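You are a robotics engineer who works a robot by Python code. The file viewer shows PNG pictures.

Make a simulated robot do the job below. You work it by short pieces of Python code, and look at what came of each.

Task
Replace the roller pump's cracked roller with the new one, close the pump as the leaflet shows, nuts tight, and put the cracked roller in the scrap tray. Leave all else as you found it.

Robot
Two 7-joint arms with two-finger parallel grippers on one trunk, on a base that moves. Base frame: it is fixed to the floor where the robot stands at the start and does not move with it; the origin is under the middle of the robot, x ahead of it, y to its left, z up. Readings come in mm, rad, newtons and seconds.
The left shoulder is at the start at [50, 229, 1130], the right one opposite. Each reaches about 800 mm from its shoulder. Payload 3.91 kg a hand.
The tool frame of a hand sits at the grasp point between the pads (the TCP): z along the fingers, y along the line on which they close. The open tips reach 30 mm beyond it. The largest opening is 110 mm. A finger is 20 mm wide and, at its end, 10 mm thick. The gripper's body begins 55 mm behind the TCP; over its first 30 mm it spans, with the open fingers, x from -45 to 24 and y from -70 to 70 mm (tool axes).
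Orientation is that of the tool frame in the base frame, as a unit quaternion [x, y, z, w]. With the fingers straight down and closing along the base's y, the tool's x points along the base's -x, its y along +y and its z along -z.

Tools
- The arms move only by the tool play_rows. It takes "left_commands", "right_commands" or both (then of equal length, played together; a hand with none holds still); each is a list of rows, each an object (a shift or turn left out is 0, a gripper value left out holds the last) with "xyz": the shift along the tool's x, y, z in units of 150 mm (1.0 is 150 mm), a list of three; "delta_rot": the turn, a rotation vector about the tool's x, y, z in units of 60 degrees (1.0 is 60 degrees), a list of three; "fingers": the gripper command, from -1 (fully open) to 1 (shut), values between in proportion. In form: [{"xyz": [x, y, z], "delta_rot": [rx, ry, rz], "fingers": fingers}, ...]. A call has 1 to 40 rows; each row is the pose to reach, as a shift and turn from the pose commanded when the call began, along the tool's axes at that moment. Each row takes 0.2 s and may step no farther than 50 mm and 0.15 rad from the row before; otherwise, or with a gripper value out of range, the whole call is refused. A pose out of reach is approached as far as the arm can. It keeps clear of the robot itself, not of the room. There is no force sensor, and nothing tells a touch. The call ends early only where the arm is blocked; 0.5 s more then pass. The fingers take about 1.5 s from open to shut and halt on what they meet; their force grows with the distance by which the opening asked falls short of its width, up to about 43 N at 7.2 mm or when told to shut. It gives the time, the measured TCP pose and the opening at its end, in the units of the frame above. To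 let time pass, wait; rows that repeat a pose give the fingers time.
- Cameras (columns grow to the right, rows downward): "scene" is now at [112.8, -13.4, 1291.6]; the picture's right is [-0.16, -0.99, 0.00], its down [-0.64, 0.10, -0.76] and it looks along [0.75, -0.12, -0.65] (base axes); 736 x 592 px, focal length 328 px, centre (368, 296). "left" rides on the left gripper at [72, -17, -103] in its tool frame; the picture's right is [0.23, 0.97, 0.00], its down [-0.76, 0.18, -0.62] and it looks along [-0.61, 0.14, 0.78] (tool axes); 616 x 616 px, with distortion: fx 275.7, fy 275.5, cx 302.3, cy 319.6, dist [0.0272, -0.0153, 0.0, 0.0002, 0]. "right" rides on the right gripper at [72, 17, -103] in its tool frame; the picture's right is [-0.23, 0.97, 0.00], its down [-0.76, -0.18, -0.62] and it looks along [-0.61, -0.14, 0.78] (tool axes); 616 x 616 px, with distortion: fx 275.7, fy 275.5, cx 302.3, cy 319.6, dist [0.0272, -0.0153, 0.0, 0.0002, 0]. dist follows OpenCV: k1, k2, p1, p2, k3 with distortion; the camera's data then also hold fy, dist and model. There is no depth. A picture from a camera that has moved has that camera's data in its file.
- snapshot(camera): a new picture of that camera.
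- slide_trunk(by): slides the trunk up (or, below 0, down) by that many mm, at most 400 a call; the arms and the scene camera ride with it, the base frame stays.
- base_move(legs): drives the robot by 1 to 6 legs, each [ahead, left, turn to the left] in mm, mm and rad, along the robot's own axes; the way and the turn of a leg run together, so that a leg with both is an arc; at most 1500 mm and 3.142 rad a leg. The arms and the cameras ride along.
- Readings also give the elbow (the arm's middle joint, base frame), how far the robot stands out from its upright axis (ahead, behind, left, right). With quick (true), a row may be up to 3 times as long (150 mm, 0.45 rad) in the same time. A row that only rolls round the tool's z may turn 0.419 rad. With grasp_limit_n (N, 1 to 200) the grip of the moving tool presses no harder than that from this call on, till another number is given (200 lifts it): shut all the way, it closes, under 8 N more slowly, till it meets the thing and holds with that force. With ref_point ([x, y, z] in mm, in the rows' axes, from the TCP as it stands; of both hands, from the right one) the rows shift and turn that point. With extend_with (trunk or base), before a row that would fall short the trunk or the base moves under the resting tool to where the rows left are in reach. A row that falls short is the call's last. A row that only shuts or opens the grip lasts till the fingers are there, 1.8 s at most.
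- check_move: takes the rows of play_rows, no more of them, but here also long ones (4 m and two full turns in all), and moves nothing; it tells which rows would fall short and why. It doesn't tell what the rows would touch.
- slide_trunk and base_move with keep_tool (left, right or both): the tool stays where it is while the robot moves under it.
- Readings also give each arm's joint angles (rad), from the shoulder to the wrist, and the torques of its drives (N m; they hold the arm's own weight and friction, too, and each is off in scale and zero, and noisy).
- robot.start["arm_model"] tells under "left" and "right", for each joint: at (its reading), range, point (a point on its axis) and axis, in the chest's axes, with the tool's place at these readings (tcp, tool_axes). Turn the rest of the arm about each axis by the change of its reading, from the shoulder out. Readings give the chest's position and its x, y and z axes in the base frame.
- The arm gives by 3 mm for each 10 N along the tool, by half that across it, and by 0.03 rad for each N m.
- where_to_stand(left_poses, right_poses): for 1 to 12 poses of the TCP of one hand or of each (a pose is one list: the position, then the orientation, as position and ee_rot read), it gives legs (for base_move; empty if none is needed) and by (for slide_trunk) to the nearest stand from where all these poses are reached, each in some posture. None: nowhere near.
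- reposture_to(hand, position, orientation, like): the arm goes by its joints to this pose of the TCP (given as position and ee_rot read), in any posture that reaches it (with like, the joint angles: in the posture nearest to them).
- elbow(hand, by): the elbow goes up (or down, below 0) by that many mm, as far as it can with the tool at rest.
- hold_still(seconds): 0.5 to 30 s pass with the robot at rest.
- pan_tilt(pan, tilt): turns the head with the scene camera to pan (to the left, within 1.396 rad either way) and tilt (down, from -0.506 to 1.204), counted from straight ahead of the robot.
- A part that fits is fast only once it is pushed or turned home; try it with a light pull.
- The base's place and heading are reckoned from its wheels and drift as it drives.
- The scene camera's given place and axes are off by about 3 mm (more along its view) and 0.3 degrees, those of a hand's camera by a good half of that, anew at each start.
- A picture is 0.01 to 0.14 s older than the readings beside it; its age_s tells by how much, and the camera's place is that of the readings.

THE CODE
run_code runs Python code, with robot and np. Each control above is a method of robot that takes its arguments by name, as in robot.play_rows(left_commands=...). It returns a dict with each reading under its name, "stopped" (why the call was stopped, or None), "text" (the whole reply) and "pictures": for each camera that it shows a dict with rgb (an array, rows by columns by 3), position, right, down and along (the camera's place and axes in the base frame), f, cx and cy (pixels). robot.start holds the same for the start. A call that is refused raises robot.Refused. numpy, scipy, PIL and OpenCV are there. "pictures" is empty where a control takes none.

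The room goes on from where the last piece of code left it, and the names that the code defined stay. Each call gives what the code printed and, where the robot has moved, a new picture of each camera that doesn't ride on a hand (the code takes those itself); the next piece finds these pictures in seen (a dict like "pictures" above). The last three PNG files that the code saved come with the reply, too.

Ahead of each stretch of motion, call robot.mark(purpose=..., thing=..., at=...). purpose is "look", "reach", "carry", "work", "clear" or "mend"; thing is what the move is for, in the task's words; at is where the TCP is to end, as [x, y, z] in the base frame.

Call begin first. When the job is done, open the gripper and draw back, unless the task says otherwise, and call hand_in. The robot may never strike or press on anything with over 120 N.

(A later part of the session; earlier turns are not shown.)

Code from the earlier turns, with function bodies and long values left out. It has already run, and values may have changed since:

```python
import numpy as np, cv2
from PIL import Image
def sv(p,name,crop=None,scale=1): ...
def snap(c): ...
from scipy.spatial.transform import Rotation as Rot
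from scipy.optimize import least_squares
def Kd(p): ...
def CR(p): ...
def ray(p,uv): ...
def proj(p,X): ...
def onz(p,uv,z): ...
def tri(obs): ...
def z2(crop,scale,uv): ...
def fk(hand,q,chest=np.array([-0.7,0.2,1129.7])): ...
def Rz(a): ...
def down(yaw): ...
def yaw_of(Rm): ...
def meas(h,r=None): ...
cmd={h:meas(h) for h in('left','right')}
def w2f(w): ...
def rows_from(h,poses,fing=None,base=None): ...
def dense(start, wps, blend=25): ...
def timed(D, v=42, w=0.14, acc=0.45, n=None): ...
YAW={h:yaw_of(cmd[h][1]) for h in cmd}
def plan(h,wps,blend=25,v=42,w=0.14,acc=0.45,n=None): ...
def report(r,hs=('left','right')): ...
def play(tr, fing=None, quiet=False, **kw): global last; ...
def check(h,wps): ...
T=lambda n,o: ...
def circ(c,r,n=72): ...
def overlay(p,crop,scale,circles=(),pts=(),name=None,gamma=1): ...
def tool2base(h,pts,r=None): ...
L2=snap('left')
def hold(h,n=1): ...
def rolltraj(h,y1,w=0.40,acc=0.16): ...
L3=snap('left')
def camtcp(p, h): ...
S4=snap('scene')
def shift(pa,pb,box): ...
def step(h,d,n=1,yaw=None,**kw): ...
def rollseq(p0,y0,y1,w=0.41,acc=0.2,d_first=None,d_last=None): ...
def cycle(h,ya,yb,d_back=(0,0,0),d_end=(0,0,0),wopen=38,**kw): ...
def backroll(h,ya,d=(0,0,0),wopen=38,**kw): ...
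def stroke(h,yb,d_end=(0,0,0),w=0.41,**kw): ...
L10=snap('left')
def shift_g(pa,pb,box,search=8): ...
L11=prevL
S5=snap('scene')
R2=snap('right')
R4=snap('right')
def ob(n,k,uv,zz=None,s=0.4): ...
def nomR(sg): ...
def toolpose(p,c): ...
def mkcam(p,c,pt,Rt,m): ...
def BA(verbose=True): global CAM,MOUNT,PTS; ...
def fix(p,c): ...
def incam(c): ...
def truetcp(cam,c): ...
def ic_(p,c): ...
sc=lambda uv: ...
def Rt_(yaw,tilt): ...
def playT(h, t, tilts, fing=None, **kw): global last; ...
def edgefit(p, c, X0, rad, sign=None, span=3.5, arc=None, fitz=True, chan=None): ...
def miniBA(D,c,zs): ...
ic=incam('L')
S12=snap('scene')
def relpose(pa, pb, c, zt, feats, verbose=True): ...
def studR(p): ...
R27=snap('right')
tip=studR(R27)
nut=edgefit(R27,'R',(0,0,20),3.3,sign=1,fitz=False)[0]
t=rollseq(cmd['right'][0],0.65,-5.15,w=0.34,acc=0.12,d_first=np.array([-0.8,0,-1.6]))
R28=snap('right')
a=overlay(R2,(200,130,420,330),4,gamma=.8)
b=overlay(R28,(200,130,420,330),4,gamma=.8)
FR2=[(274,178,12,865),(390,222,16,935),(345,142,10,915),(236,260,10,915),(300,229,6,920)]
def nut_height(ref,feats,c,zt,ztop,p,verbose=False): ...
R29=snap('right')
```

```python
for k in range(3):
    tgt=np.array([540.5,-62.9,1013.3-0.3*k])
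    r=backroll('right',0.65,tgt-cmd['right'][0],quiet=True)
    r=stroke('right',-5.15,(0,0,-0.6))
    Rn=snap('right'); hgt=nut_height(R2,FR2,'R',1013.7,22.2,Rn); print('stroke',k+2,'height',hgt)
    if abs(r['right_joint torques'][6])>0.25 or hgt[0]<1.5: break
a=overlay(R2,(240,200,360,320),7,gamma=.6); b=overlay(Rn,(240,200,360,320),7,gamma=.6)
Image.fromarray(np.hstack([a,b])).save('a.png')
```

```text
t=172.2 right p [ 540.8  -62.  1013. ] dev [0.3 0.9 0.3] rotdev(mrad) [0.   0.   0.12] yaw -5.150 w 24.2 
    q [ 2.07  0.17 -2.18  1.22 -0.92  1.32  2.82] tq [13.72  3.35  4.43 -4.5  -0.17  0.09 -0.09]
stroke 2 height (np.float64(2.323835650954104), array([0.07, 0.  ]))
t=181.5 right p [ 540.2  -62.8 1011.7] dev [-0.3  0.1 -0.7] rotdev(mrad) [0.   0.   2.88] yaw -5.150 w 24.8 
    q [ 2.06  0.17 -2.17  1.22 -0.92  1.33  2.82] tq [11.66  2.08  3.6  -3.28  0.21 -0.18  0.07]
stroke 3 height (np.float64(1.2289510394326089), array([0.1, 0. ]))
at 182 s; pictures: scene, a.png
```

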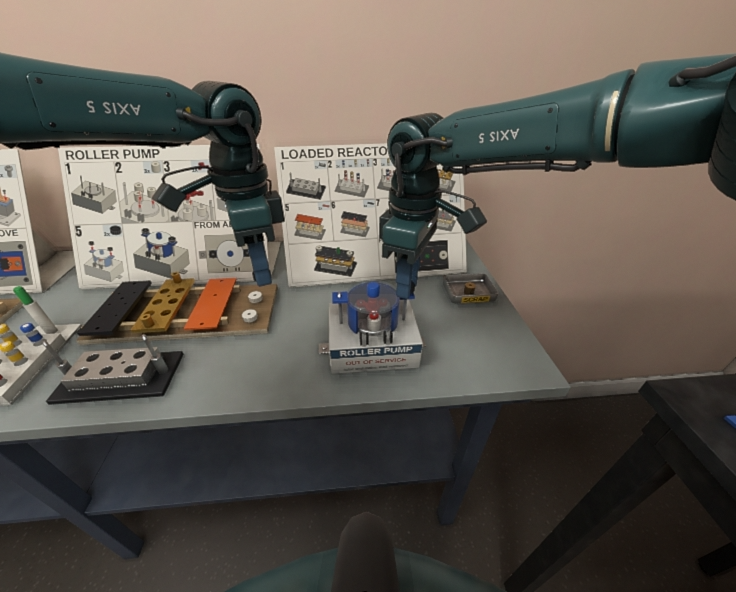

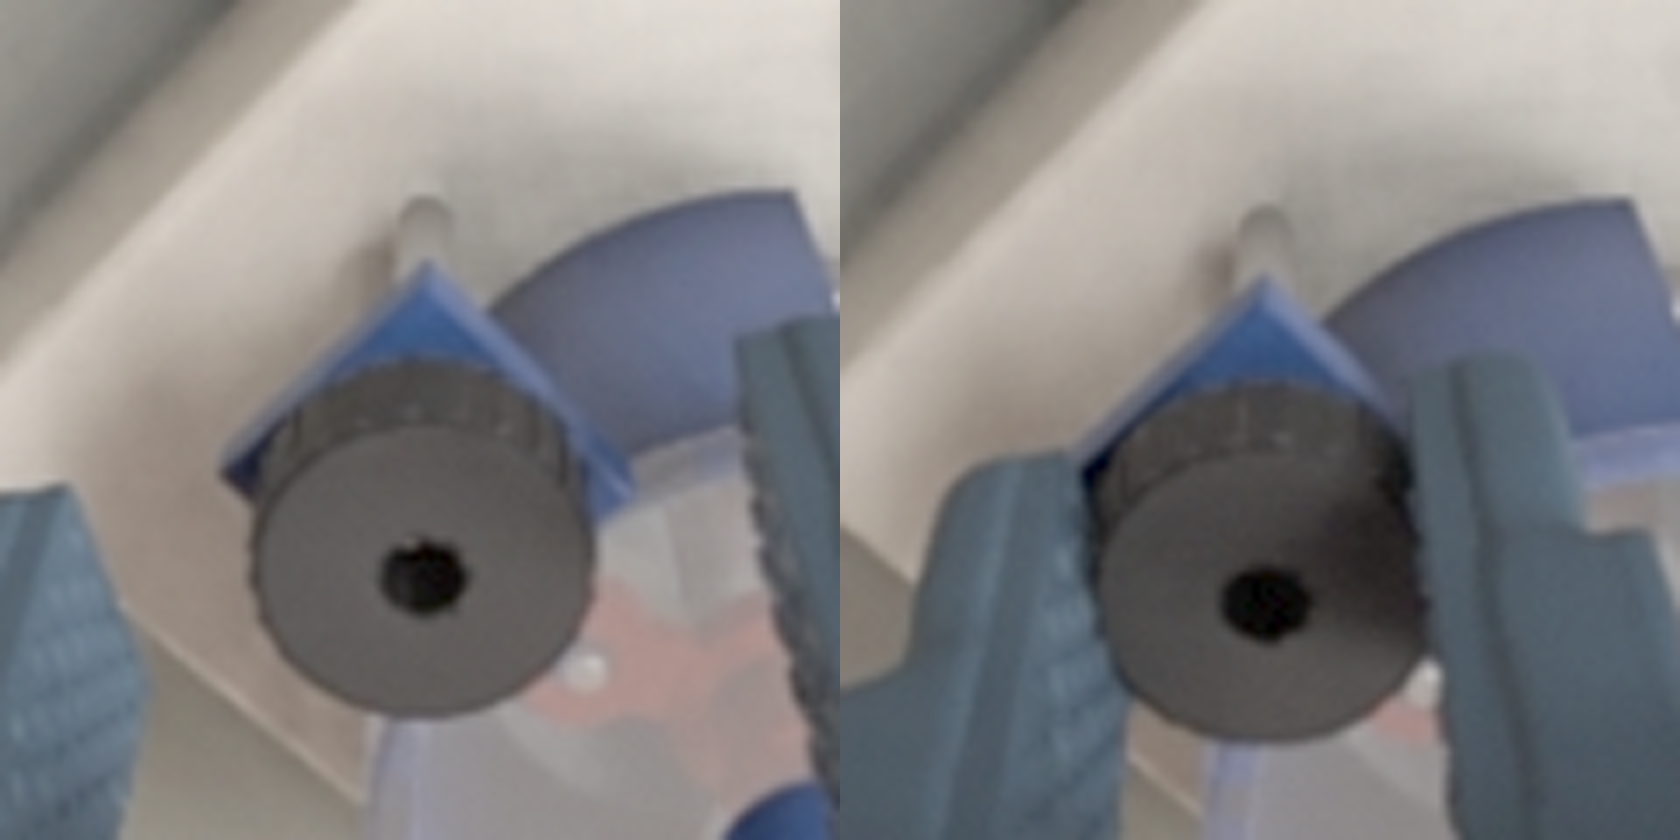

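```python
r=backroll('right',0.65,np.array([540.5,-62.9,1012.8])-cmd['right'][0],quiet=True)
r=stroke('right',-3.6,(0,0,-0.4),w=0.36)
if abs(r['right_joint torques'][6])<0.25:
    r=play({'right':rollseq(cmd['right'][0],YAW['right'],-5.15,w=0.2,acc=0.1)})
    Rn=snap('right'); print(nut_height(R2,FR2,'R',1013.7,22.2,Rn))
```

```text
t=190.0 right p [ 539.2  -61.9 1011.8] dev [-1.3  1.  -0.6] rotdev(mrad) [-3.44  2.86 -1.48] yaw -3.600 w 24.8 
    q [ 1.95  0.23 -1.96  1.22 -1.12  1.44  1.35] tq [14.08  2.43  5.36 -3.45 -0.13  0.01 -0.04]
t=192.4 right p [ 540.7  -61.  1009.8] dev [ 0.2  1.9 -2.6] rotdev(mrad) [ 4.45  0.46 -1.57] yaw -5.150 w 24.8 
    q [ 2.05  0.18 -2.15  1.22 -0.95  1.33  2.84] tq [13.55  2.83  3.79 -4.04 -0.04  0.7  -0.01]
(np.float64(0.7998529494984726), array([-0.2, -0. ]))
at 192 s; pictures: scene
```

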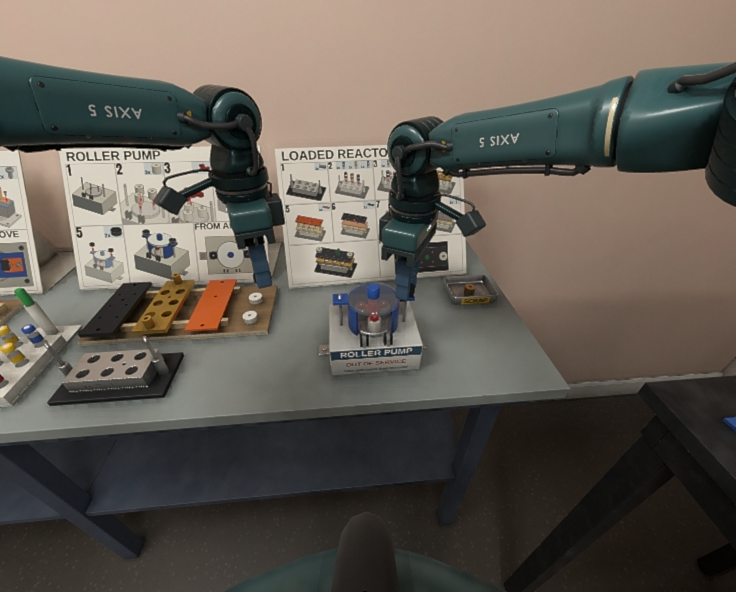

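```python
r=backroll('right',0.65,np.array([540.5,-62.9,1013.0])-cmd['right'][0],quiet=True)
r=stroke('right',-0.15,(0,0,-0.3),w=0.25)
while abs(r['right_joint torques'][6])<0.22 and YAW['right']>-4.7:
    r=play({'right':rollseq(cmd['right'][0],YAW['right'],YAW['right']-0.6,w=0.22,acc=0.15)})
R30=snap('right'); overlay(R30,(240,200,360,320),7,gamma=.5,name='a.png');
```

```text
t=199.2 right p [ 539.6  -62.1 1011.9] dev [-0.9  0.8 -0.8] rotdev(mrad) [ 1.84 -2.14 -4.16] yaw -0.150 w 23.9 
    q [ 1.79  0.27 -1.69  1.22 -1.35  1.59 -2.05] tq [12.15  1.05  4.75 -1.16 -0.05 -0.03  0.02]
t=200.5 right p [ 539.7  -61.9 1011.8] dev [-0.8  1.  -0.9] rotdev(mrad) [-0.73 -1.86  2.73] yaw -0.750 w 23.9 
    q [ 1.81  0.27 -1.72  1.22 -1.33  1.57 -1.46] tq [11.38  1.01  4.2  -0.84  0.07 -0.03  0.04]
t=201.9 right p [ 539.8  -61.8 1011.7] dev [-0.7  1.1 -1. ] rotdev(mrad) [ 0.31 -2.81  0.21] yaw -1.350 w 23.8 
    q [ 1.83  0.26 -1.76  1.22 -1.3   1.54 -0.86] tq [12.4   1.14  4.77 -0.86 -0.02 -0.14  0.05]
t=203.2 right p [ 540.   -61.8 1011.7] dev [-0.5  1.1 -1. ] rotdev(mrad) [-1.66 -1.12  2.17] yaw -1.950 w 23.8 
    q [ 1.85  0.26 -1.79  1.22 -1.27  1.53 -0.27] tq [12.38  1.19  4.75 -1.37  0.09 -0.04  0.1 ]
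t=204.4 right p [ 540.2  -61.9 1011.6] dev [-0.3  1.  -1.1] rotdev(mrad) [-4.41  0.75  5.11] yaw -2.550 w 23.8 
    q [ 1.89  0.25 -1.86  1.22 -1.21  1.49  0.31] tq [11.95  1.23  4.24 -2.23  0.01  0.    0.16]
t=205.8 right p [ 540.6  -62.4 1012.2] dev [ 0.1  0.5 -0.5] rotdev(mrad) [-1.98  4.01  8.41] yaw -3.150 w 23.8 
    q [ 1.91  0.24 -1.9   1.21 -1.17  1.47  0.9 ] tq [11.41  0.    5.29 -2.43  0.31 -0.45  0.19]
t=207.0 right p [ 540.5  -62.6 1012.2] dev [ 0.   0.3 -0.5] rotdev(mrad) [-0.71  4.41  5.38] yaw -3.750 w 23.8 
    q [ 1.95  0.23 -1.98  1.22 -1.11  1.43  1.48] tq [11.81  0.83  4.85 -0.83  0.55 -0.14  0.3 ]
at 207 s; pictures: scene, a.png
```

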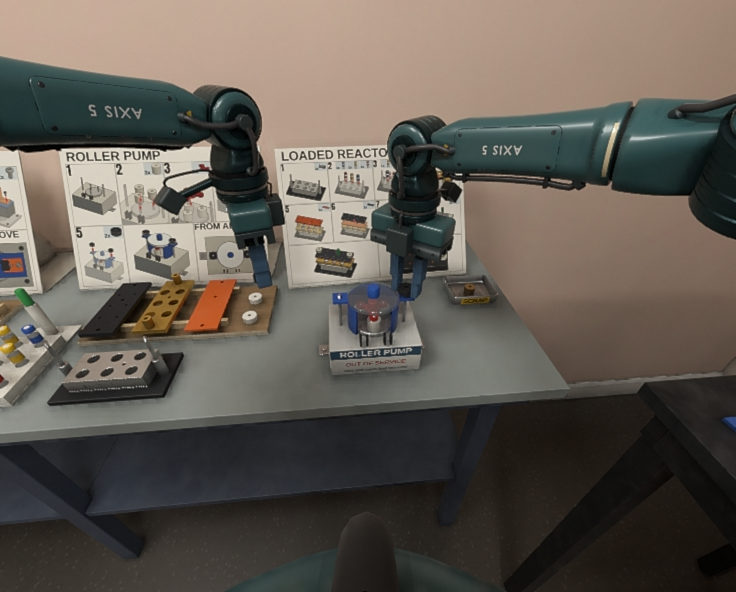

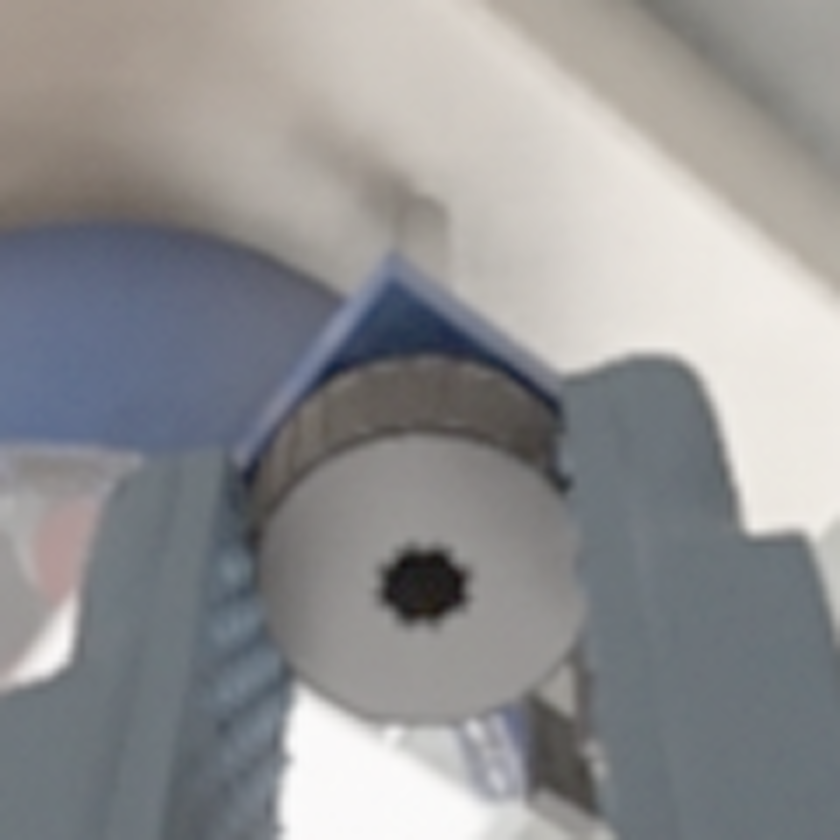

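```python
ims=[overlay(R30,(270,245,332,308),7,gamma=.5)]
for k in range(3):
    r=play({'right':rollseq(cmd['right'][0],YAW['right'],YAW['right']-0.35,w=0.14,acc=0.15)})
    Rn=snap('right'); ims.append(overlay(Rn,(270,245,332,308),7,gamma=.5))
    if r['right_joint torques'][6]>0.7: break
Image.fromarray(np.hstack(ims)).save('a.png')
```

```text
t=208.1 right p [ 540.5  -62.7 1012.2] dev [ 0.   0.2 -0.5] rotdev(mrad) [ 1.84  3.55 11.43] yaw -4.100 w 23.8 
    q [ 1.97  0.22 -2.01  1.22 -1.08  1.41  1.82] tq [11.62  0.86  4.01 -1.94  0.47  0.47  0.25]
t=209.3 right p [ 540.4  -62.8 1012.1] dev [-0.1  0.1 -0.6] rotdev(mrad) [ 2.8   0.37 11.41] yaw -4.450 w 23.8 
    q [ 1.99  0.21 -2.05  1.22 -1.04  1.38  2.16] tq [11.79  1.49  4.2  -1.65  0.46  0.19  0.37]
t=210.4 right p [ 540.3  -62.8 1012.1] dev [-0.2  0.1 -0.6] rotdev(mrad) [ 2.83 -0.12  6.98] yaw -4.800 w 23.8 
    q [ 2.01  0.2  -2.09  1.22 -1.01  1.36  2.5 ] tq [11.81  0.31  4.48 -2.14  0.72 -0.03  0.37]
at 210 s; pictures: scene, a.png
```

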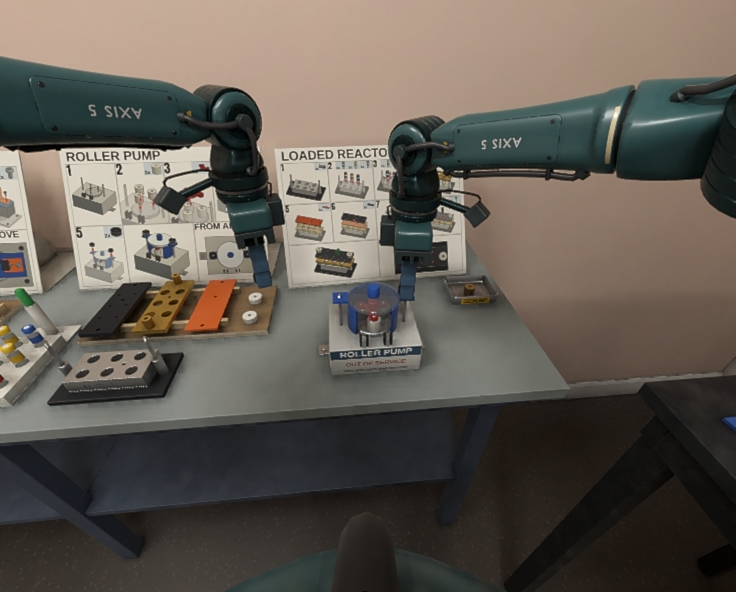

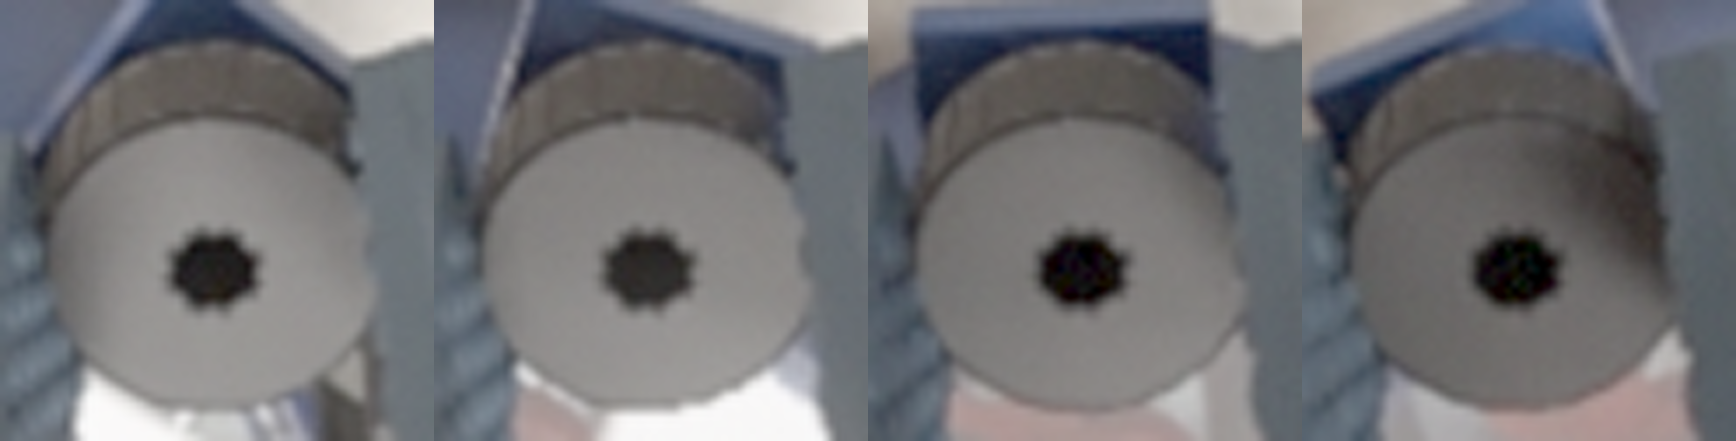

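```python
r=play({'right':rollseq(cmd['right'][0],YAW['right'],-5.15,w=0.14,acc=0.15)})
R31=snap('right'); print(nut_height(R2,FR2,'R',1013.7,22.2,R31,True))
print([robot.snapshot(camera='right').get('right_joint torques',[None]*7)[6] for _ in range(5)])
a=overlay(R2,(240,200,360,320),7,gamma=.6); b=overlay(R31,(240,200,360,320),7,gamma=.6)
Image.fromarray(np.hstack([a,b])).save('a.png')
```

```text
t=211.4 right p [ 540.4  -62.  1012. ] dev [-0.1  0.9 -0.7] rotdev(mrad) [-5.52  1.23 17.3 ] yaw -5.150 w 24.5 
    q [ 2.04  0.18 -2.13  1.22 -0.97  1.34  2.83] tq [11.52  2.08  3.12 -3.63  0.16  0.17  0.48]
   (274, 178) [ 0.22 -0.83] 0.98
   (390, 222) [0.56 1.64] 0.996
   (345, 142) [1.79 0.3 ] 0.996
   (236, 260) [-1.58 -0.97] 0.986
   (300, 229) [-0.14  0.02] 0.994
  rel [ 0.64 -0.02 -1.59 -0.33 -0.58 18.83] cost 5.839700615574147
(np.float64(-0.45956786331622473), array([-0.13, -0.  ]))
[None, None, None, None, None]
at 211 s; pictures: scene, a.png
```

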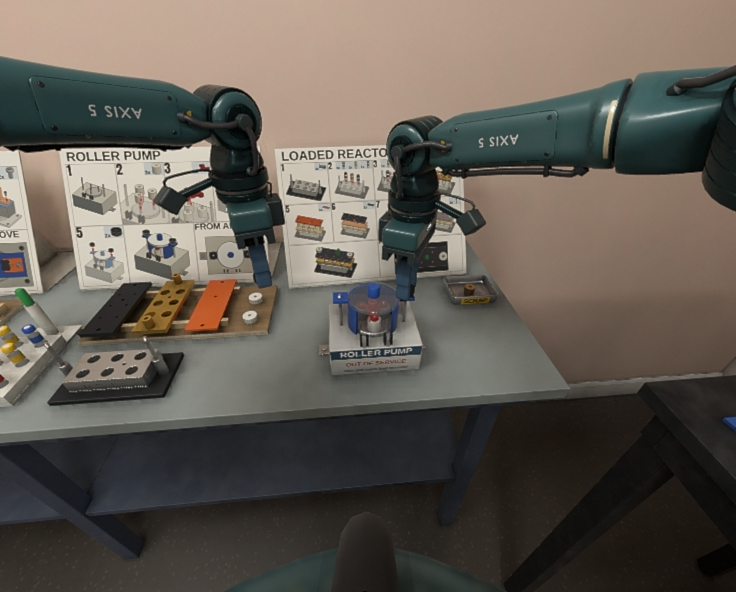

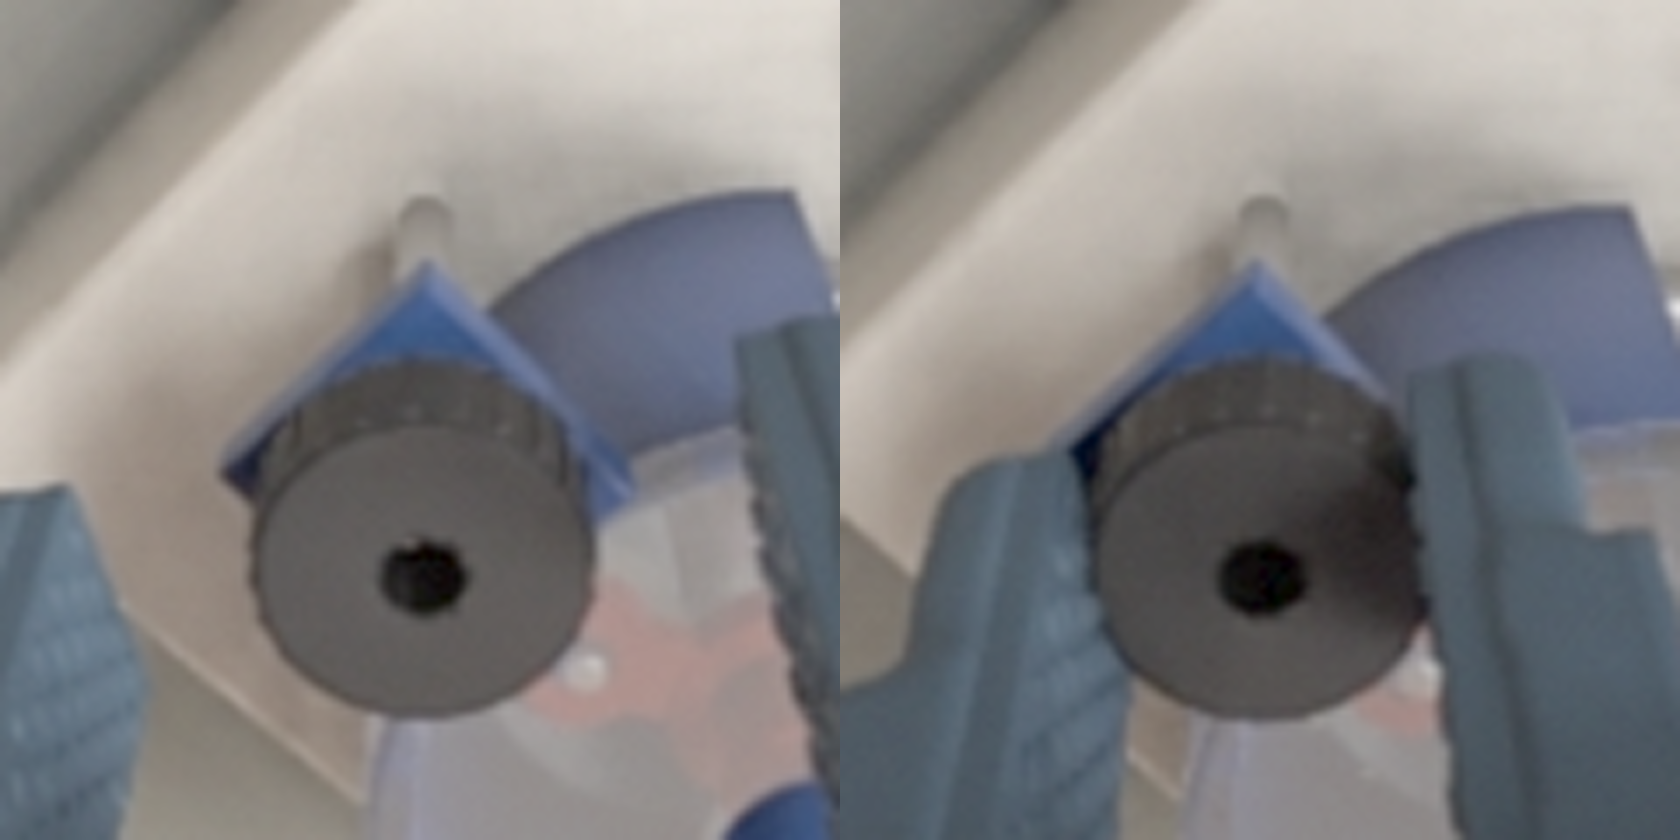

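```python
r=backroll('right',-4.0,(0,0,-0.3),quiet=True)
r=play({'right':hold('right')},{'right':{0:1.0}})
ims=[overlay(snap('right'),(270,245,332,308),7,gamma=.5)]
for k in range(3):
    r=play({'right':rollseq(cmd['right'][0],YAW['right'],YAW['right']-0.2,w=0.1,acc=0.15)})
    Rn=snap('right'); ims.append(overlay(Rn,(270,245,332,308),7,gamma=.5))
    if r['right_joint torques'][6]>0.7: break
Image.fromarray(np.hstack(ims)).save('a.png')
```

```text
t=214.0 right p [ 540.3  -60.8 1012.9] dev [-0.2  2.1  0.5] rotdev(mrad) [ 0.15 -4.47  2.67] yaw -4.000 w 24.6 
    q [ 1.97  0.22 -2.    1.22 -1.09  1.41  1.74] tq [11.71  1.9   4.21 -2.74  0.03  0.37 -0.06]
t=214.9 right p [ 540.3  -60.6 1012.9] dev [-0.2  2.3  0.5] rotdev(mrad) [-1.01 -1.73 11.18] yaw -4.200 w 24.0 
    q [ 1.98  0.21 -2.02  1.22 -1.07  1.4   1.92] tq [12.2   1.57  4.18 -3.33  0.02 -0.01  0.22]
t=216.0 right p [ 539.8  -62.2 1013. ] dev [-0.7  0.7  0.6] rotdev(mrad) [-2.79 -0.44 15.82] yaw -4.400 w 24.3 
    q [ 1.99  0.21 -2.04  1.22 -1.05  1.39  2.11] tq [11.87  2.05  3.96 -3.49  0.09 -0.15  0.65]
t=216.8 right p [ 539.8  -62.  1013. ] dev [-0.7  0.9  0.6] rotdev(mrad) [-2.66 -2.98 12.1 ] yaw -4.600 w 24.9 
    q [ 2.    0.2  -2.06  1.22 -1.03  1.38  2.3 ] tq [11.76  1.8   3.79 -3.23  0.02 -0.05  0.43]
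at 217 s; pictures: scene, a.png
```

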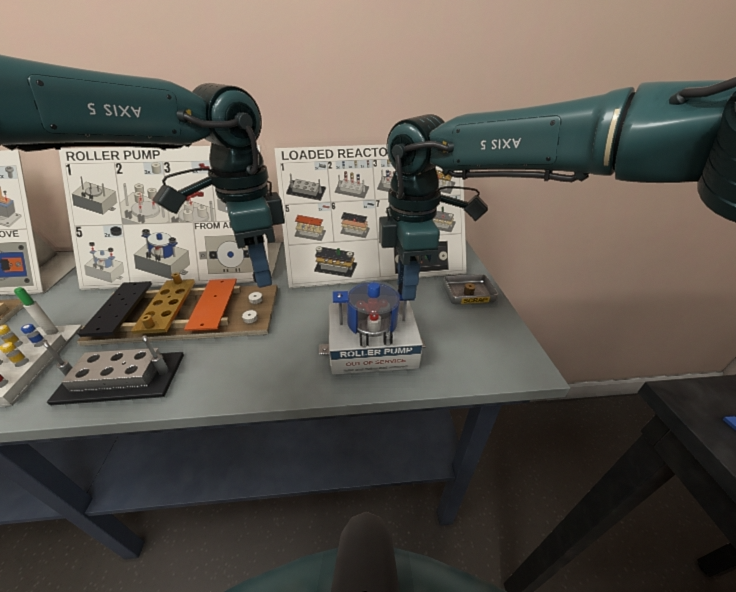

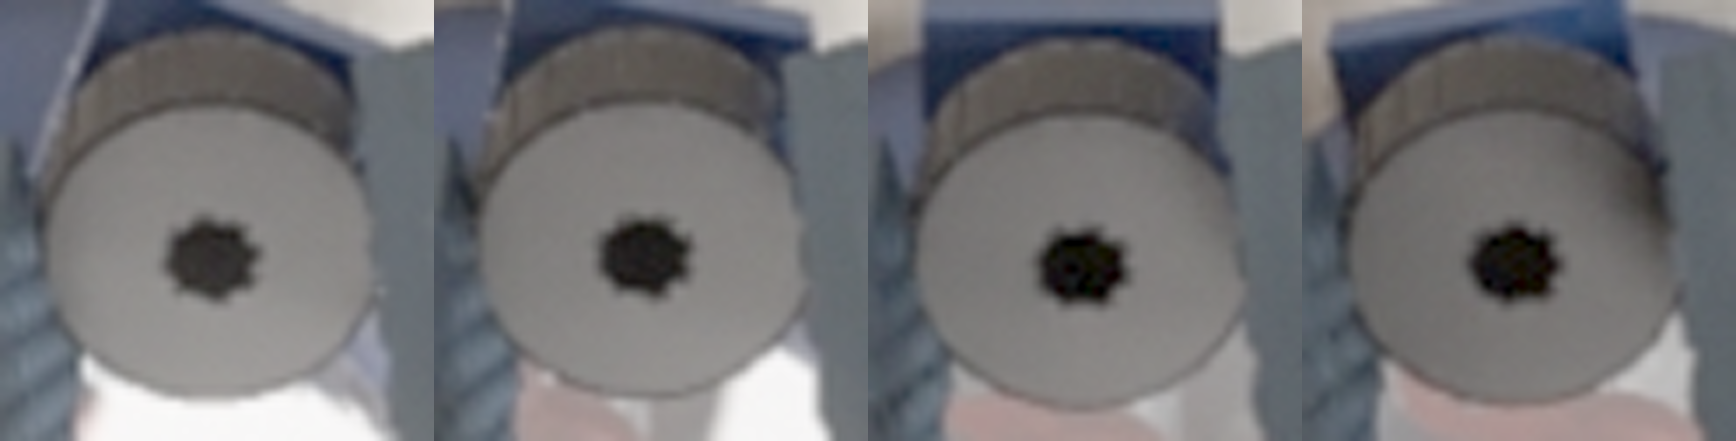

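```python
robot.mark(purpose='clear',thing='right nut',at=[490,-230,1090])
r=play({'right':hold('right')},{'right':{0:w2f(44)}},quiet=True)
R32=snap('right')
tr=plan('right',[((540.5,-62.9,1070),-4.6),((490,-230,1090),-4.6)],blend=22,v=[28,42])
tl=plan('left',[((530,46,1048),5.15),((530,46,1020.5),5.15)],blend=14,v=[36,12])
tl=np.vstack([hold('left',4),tl])
N=max(len(tl),len(tr)); gaps=[round(tl[min(i,len(tl)-1),1]-tr[min(i,len(tr)-1),1]) for i in range(N)]; print(gaps)
assert min(gaps)>190
robot.mark(purpose='carry',thing='left nut',at=[530.5,45.6,1015])
r=play({'left':tl,'right':tr},{'right':{3:-1.0}})
L37=snap('left')
a=overlay(L10,(170,120,400,330),4,gamma=.8); b=overlay(L37,(170,120,400,330),4,gamma=.8)
Image.fromarray(np.hstack([a,b])).save('a.png')
```

```text
[223, 223, 236, 273, 303, 313, 305, 287, 277, 276, 276]
t=220.2 left p [ 530.6   44.7 1019.5] dev [ 0.6 -1.3 -1. ] rotdev(mrad) [ 2.15  3.37 -2.88] yaw 5.150 w 24.5 
    q [ 2.05  0.16 -2.1   1.23 -0.96  1.36  2.88] tq [18.49  1.55  4.5  -3.4  -0.09 -0.05  0.07]
t=220.2 right p [ 489.2 -227.9 1090.9] dev [-0.8  2.1  0.9] rotdev(mrad) [-0.16  2.82  0.8 ] yaw -4.600 w 110.1 
    q [ 2.26  0.68 -2.1   1.55 -1.05  1.54  2.17] tq [ 9.49 -2.84  4.63 -2.85 -0.04 -0.01 -0.04]
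at 220 s; pictures: scene, a.png
```

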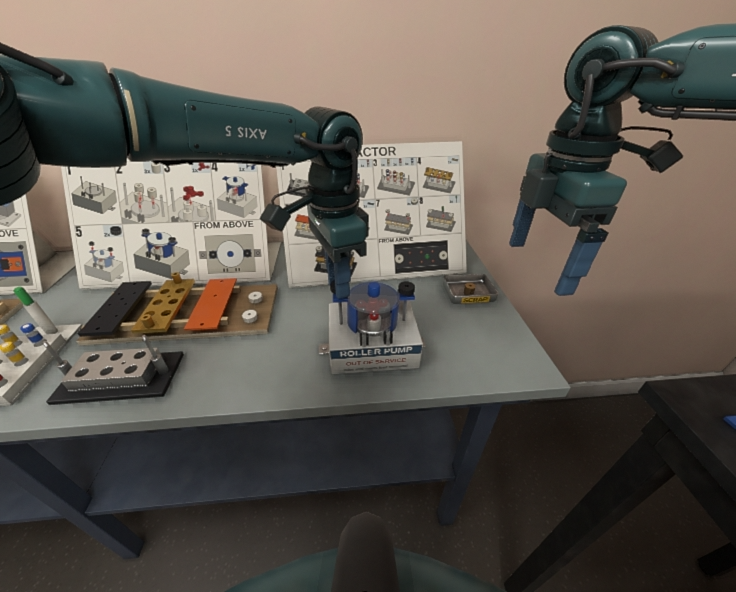

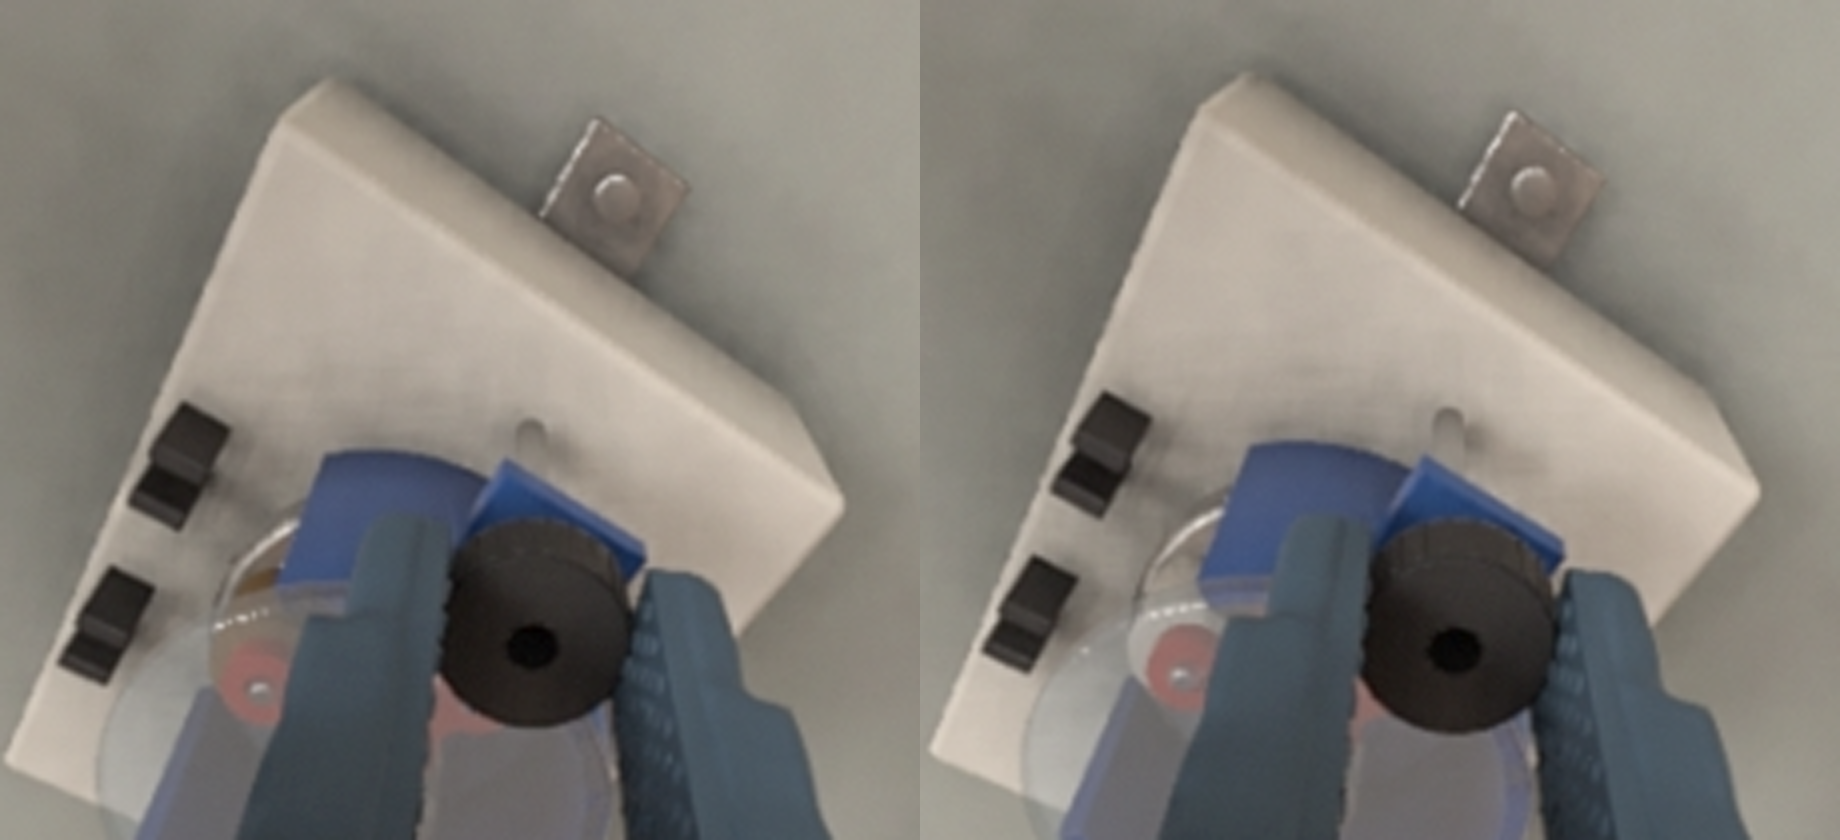

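```python
S13=snap('scene')
a=overlay(S12,(320,272,430,352),8,gamma=.8); b=overlay(S13,(320,272,430,352),8,gamma=.8); c=overlay(S4,(320,272,430,352),8,gamma=.8)
Image.fromarray(np.vstack([np.hstack([a,b]),np.hstack([c,overlay(S5,(320,272,430,352),8,gamma=.8)])])).save('a.png')
FL_=[(324,169,12,865),(215,236,15,935),(197,276,14,935),(243,148,10,915),(375,245,9,915),(303,228,6,920)]
x=relpose(L10,L37,'L',1017.3,FL_); Rr=Rot.from_rotvec(x[3:]*1e-3)
for n,(u,v,hf,z) in {'ear tip':(297,239,6,974),'ear right':(328,258,5,974),'wall bottom':(254,236,7,921),'wall top':(245,268,6,976)}.items():
    s,cc=shift_g(L10,L37,(u-hf,v-hf,u+hf+1,v+hf+1)); X=onz(ic,(u,v),1017.3-z); Y=Rr.apply(X)+x[:3]
    print(n,s,cc,'expected',proj(ic,Y)-[u,v],'per mm up',proj(ic,Y-[0,0,1])-proj(ic,Y))
```

```text
(324, 169) [-0.62 -1.82] 0.981
   (215, 236) [ 0.52 -2.84] 0.988
   (197, 276) [ 0.9  -2.97] 0.994
   (243, 148) [-0.21 -2.  ] 0.991
   (375, 245) [-1.12 -3.26] 0.999
   (303, 228) [-0.34 -2.93] 0.981
  rel [ 0.81 -0.6   3.58 -0.69 -1.   -3.85] cost 2.1680276414953985
ear tip [-0.15 -1.45] 0.943 expected [-0.72 -4.09] per mm up [-0.03  0.7 ]
ear right [-0.24 -0.88] 0.987 expected [-1.04 -4.26] per mm up [0.13 0.76]
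wall bottom [ 1.45 -2.22] 0.994 expected [ 0.1  -2.75] per mm up [-0.18  0.51]
wall top [ 2.72 -0.32] 0.89 expected [ 0.18 -4.08] per mm up [-0.27  0.8 ]
at 220 s; pictures: a.png
```

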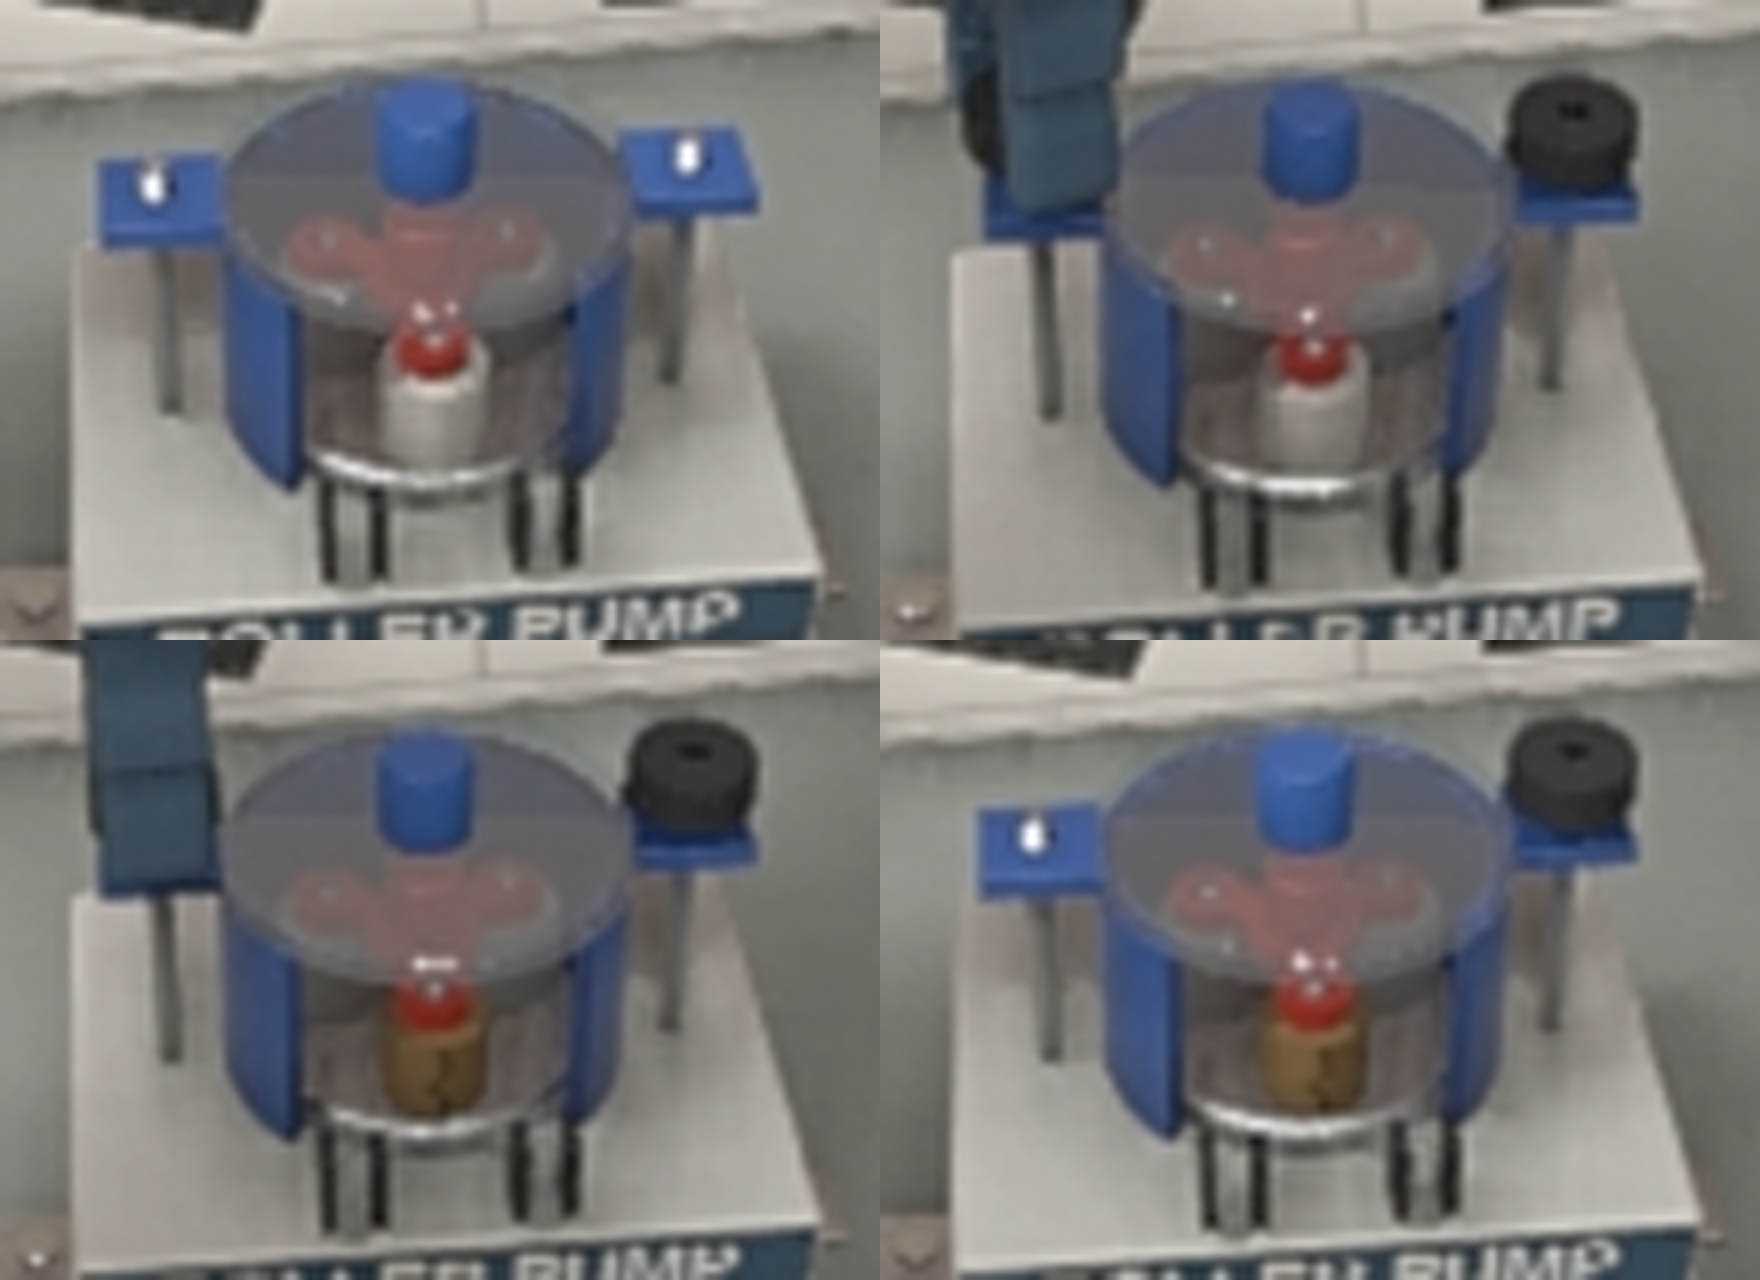

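```python
ax10=edgefit(L10,'L',(-1,0,22.7),3.3,sign=1,fitz=False)[0]; print('axis in L10',ax10)
def studL(p,v=False):
    x=relpose(L10,p,'L',1017.3,FL_,v); return Rot.from_rotvec(x[3:]*1e-3).apply([ax10[0],ax10[1],1017.3-981.3])+x[:3]
tip=studL(L37); nut=edgefit(L37,'L',(0,0,19),3.3,sign=1,fitz=False)[0]
print(tip,nut,'move by',down(5.15)@np.r_[(tip-nut)[:2],0])
print('L11 check',studL(L11),edgefit(L11,'L',(-1,0,19),3.3,sign=1,fitz=False)[0])
```

```text
axis in L10 [-1.66 -0.09 22.7 ]
[-0.89 -0.66 39.58] [ 0.02 -0.18 19.  ] move by [-0.05 -1.02  0.  ]
L11 check [-2.13  0.66 39.61] [-1.49 -0.17 19.  ]
at 220 s; pictures: none, as the robot has not moved
```

```python
r=step('left',(0,-0.6,-4),n=2)
L38=snap('left'); tip=studL(L38); nut=edgefit(L38,'L',(0,0,19),3.3,sign=1,fitz=False)[0]
d=down(5.15)@np.r_[(tip-nut)[:2],0]; print(tip,nut,'move by',d)
if np.linalg.norm(d)<1.1:
    r=step('left',(0.7*d[0],0.7*d[1],-3.5),n=3)
    L39=snap('left'); tip=studL(L39); nut=edgefit(L39,'L',(0,0,19),3.3,sign=1,fitz=False)[0]
    print(tip,nut,'move by',down(5.15)@np.r_[(tip-nut)[:2],0],'nut top',981.3+tip[2]-19)
    overlay(L39,(240,200,360,320),7,gamma=.6,name='a.png');
```

```text
t=220.9 left p [ 531.3   44.9 1016.3] dev [ 1.3 -0.5 -0.2] rotdev(mrad) [ 1.07  1.69 -2.88] yaw 5.150 w 24.5 
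    q [ 2.04  0.16 -2.1   1.23 -0.97  1.36  2.88] tq [18.94  1.58  4.63 -3.8  -0.09 -0.07  0.08]
[ 0.15 -0.44 36.35] [ 0.   -0.23 19.  ] move by [-0.25  0.04  0.  ]
t=221.7 left p [ 530.8   44.4 1015.2] dev [ 0.98 -1.03  2.2 ] rotdev(mrad) [ 1.07  1.69 -2.88] yaw 5.150 w 24.5 
    q [ 2.04  0.16 -2.1   1.23 -0.97  1.35  2.88] tq [16.3   0.48  3.7  -2.91 -0.04  0.    0.06]
[-0.34  0.03 34.  ] [ 0.14 -0.17 19.  ] move by [ 0.39 -0.35  0.  ] nut top 996.3008517975613
at 222 s; pictures: scene, a.png
```

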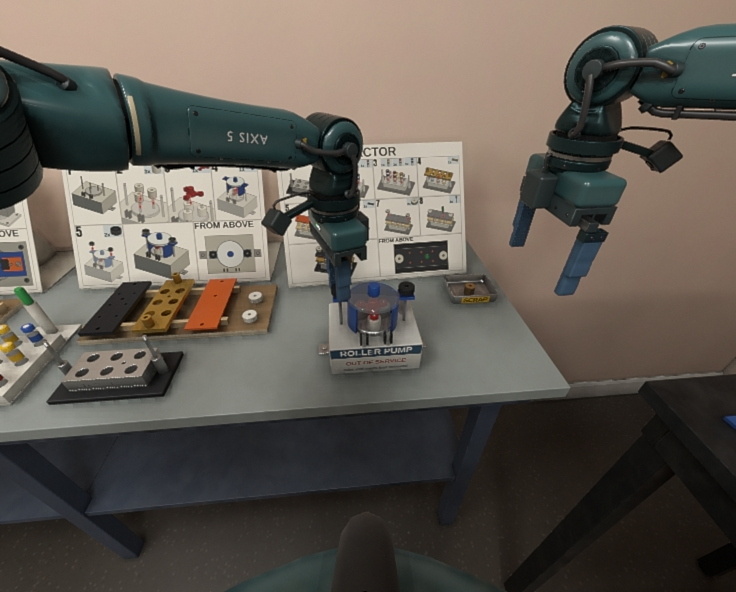

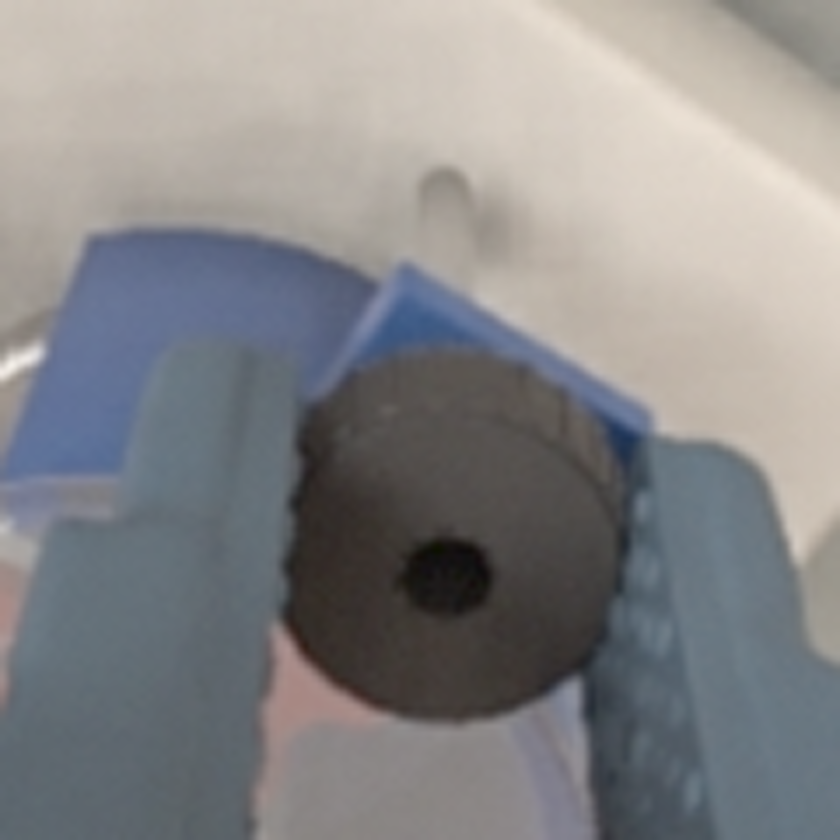

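```python
robot.mark(purpose='work',thing='left nut',at=[530.5,45.6,1013])
t=rollseq(cmd['left'][0],5.15,-0.62,w=0.34,acc=0.12,d_first=np.array([0,0.3,-0.6]))
r=play({'left':t})
L40=snap('left')
FL2=[(338,189,12,865),(216,193,15,935),(171,213,14,935),(212,260,8,954),(303,229,6,920)]
print('height',nut_height(L2,FL2,'L',1013.6,21.7,L40,True))
r=step('left',(0,0,5),n=2)
L41=snap('left')
print('height',nut_height(L2,FL2,'L',1013.6,21.7,L41))
a=overlay(L3,(150,150,380,330),4,gamma=.7); b=overlay(L41,(150,150,380,330),4,gamma=.7)
Image.fromarray(np.hstack([a,b])).save('a.png')
```

```text
t=226.1 left p [ 531.1   44.6 1015.2] dev [ 1.28 -1.13  2.8 ] rotdev(mrad) [-3.12 -3.2   4.33] yaw -0.620 w 24.2 
    q [ 1.75  0.25 -1.61  1.24 -1.41  1.62 -2.76] tq [16.45 -0.01  4.47  0.5   0.14  0.15  0.02]
   (338, 189) [ 0.25 -3.2 ] 0.977
   (216, 193) [-0.56 -5.19] 0.995
   (171, 213) [-1.57 -5.17] 0.997
   (212, 260) [-1.02 -3.89] 0.704
   (303, 229) [ 0.17 -3.25] 0.986
  rel [ 2.62 -0.36 -0.35  1.67 -0.09  6.98] cost 3.04135949678466
height (np.float64(3.977365672811291), array([ 0.63, -0.01]))
t=226.6 left p [ 531.2   44.5 1015.2] dev [ 1.38 -1.23 -2.2 ] rotdev(mrad) [-2.51 -1.29  4.33] yaw -0.620 w 24.2 
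    q [ 1.75  0.25 -1.61  1.24 -1.41  1.63 -2.76] tq [22.52  0.01  6.98 -0.3   0.28  0.39  0.05]
height (np.float64(3.59012585914027), array([ 0.32, -0.  ]))
at 227 s; pictures: scene, a.png
```

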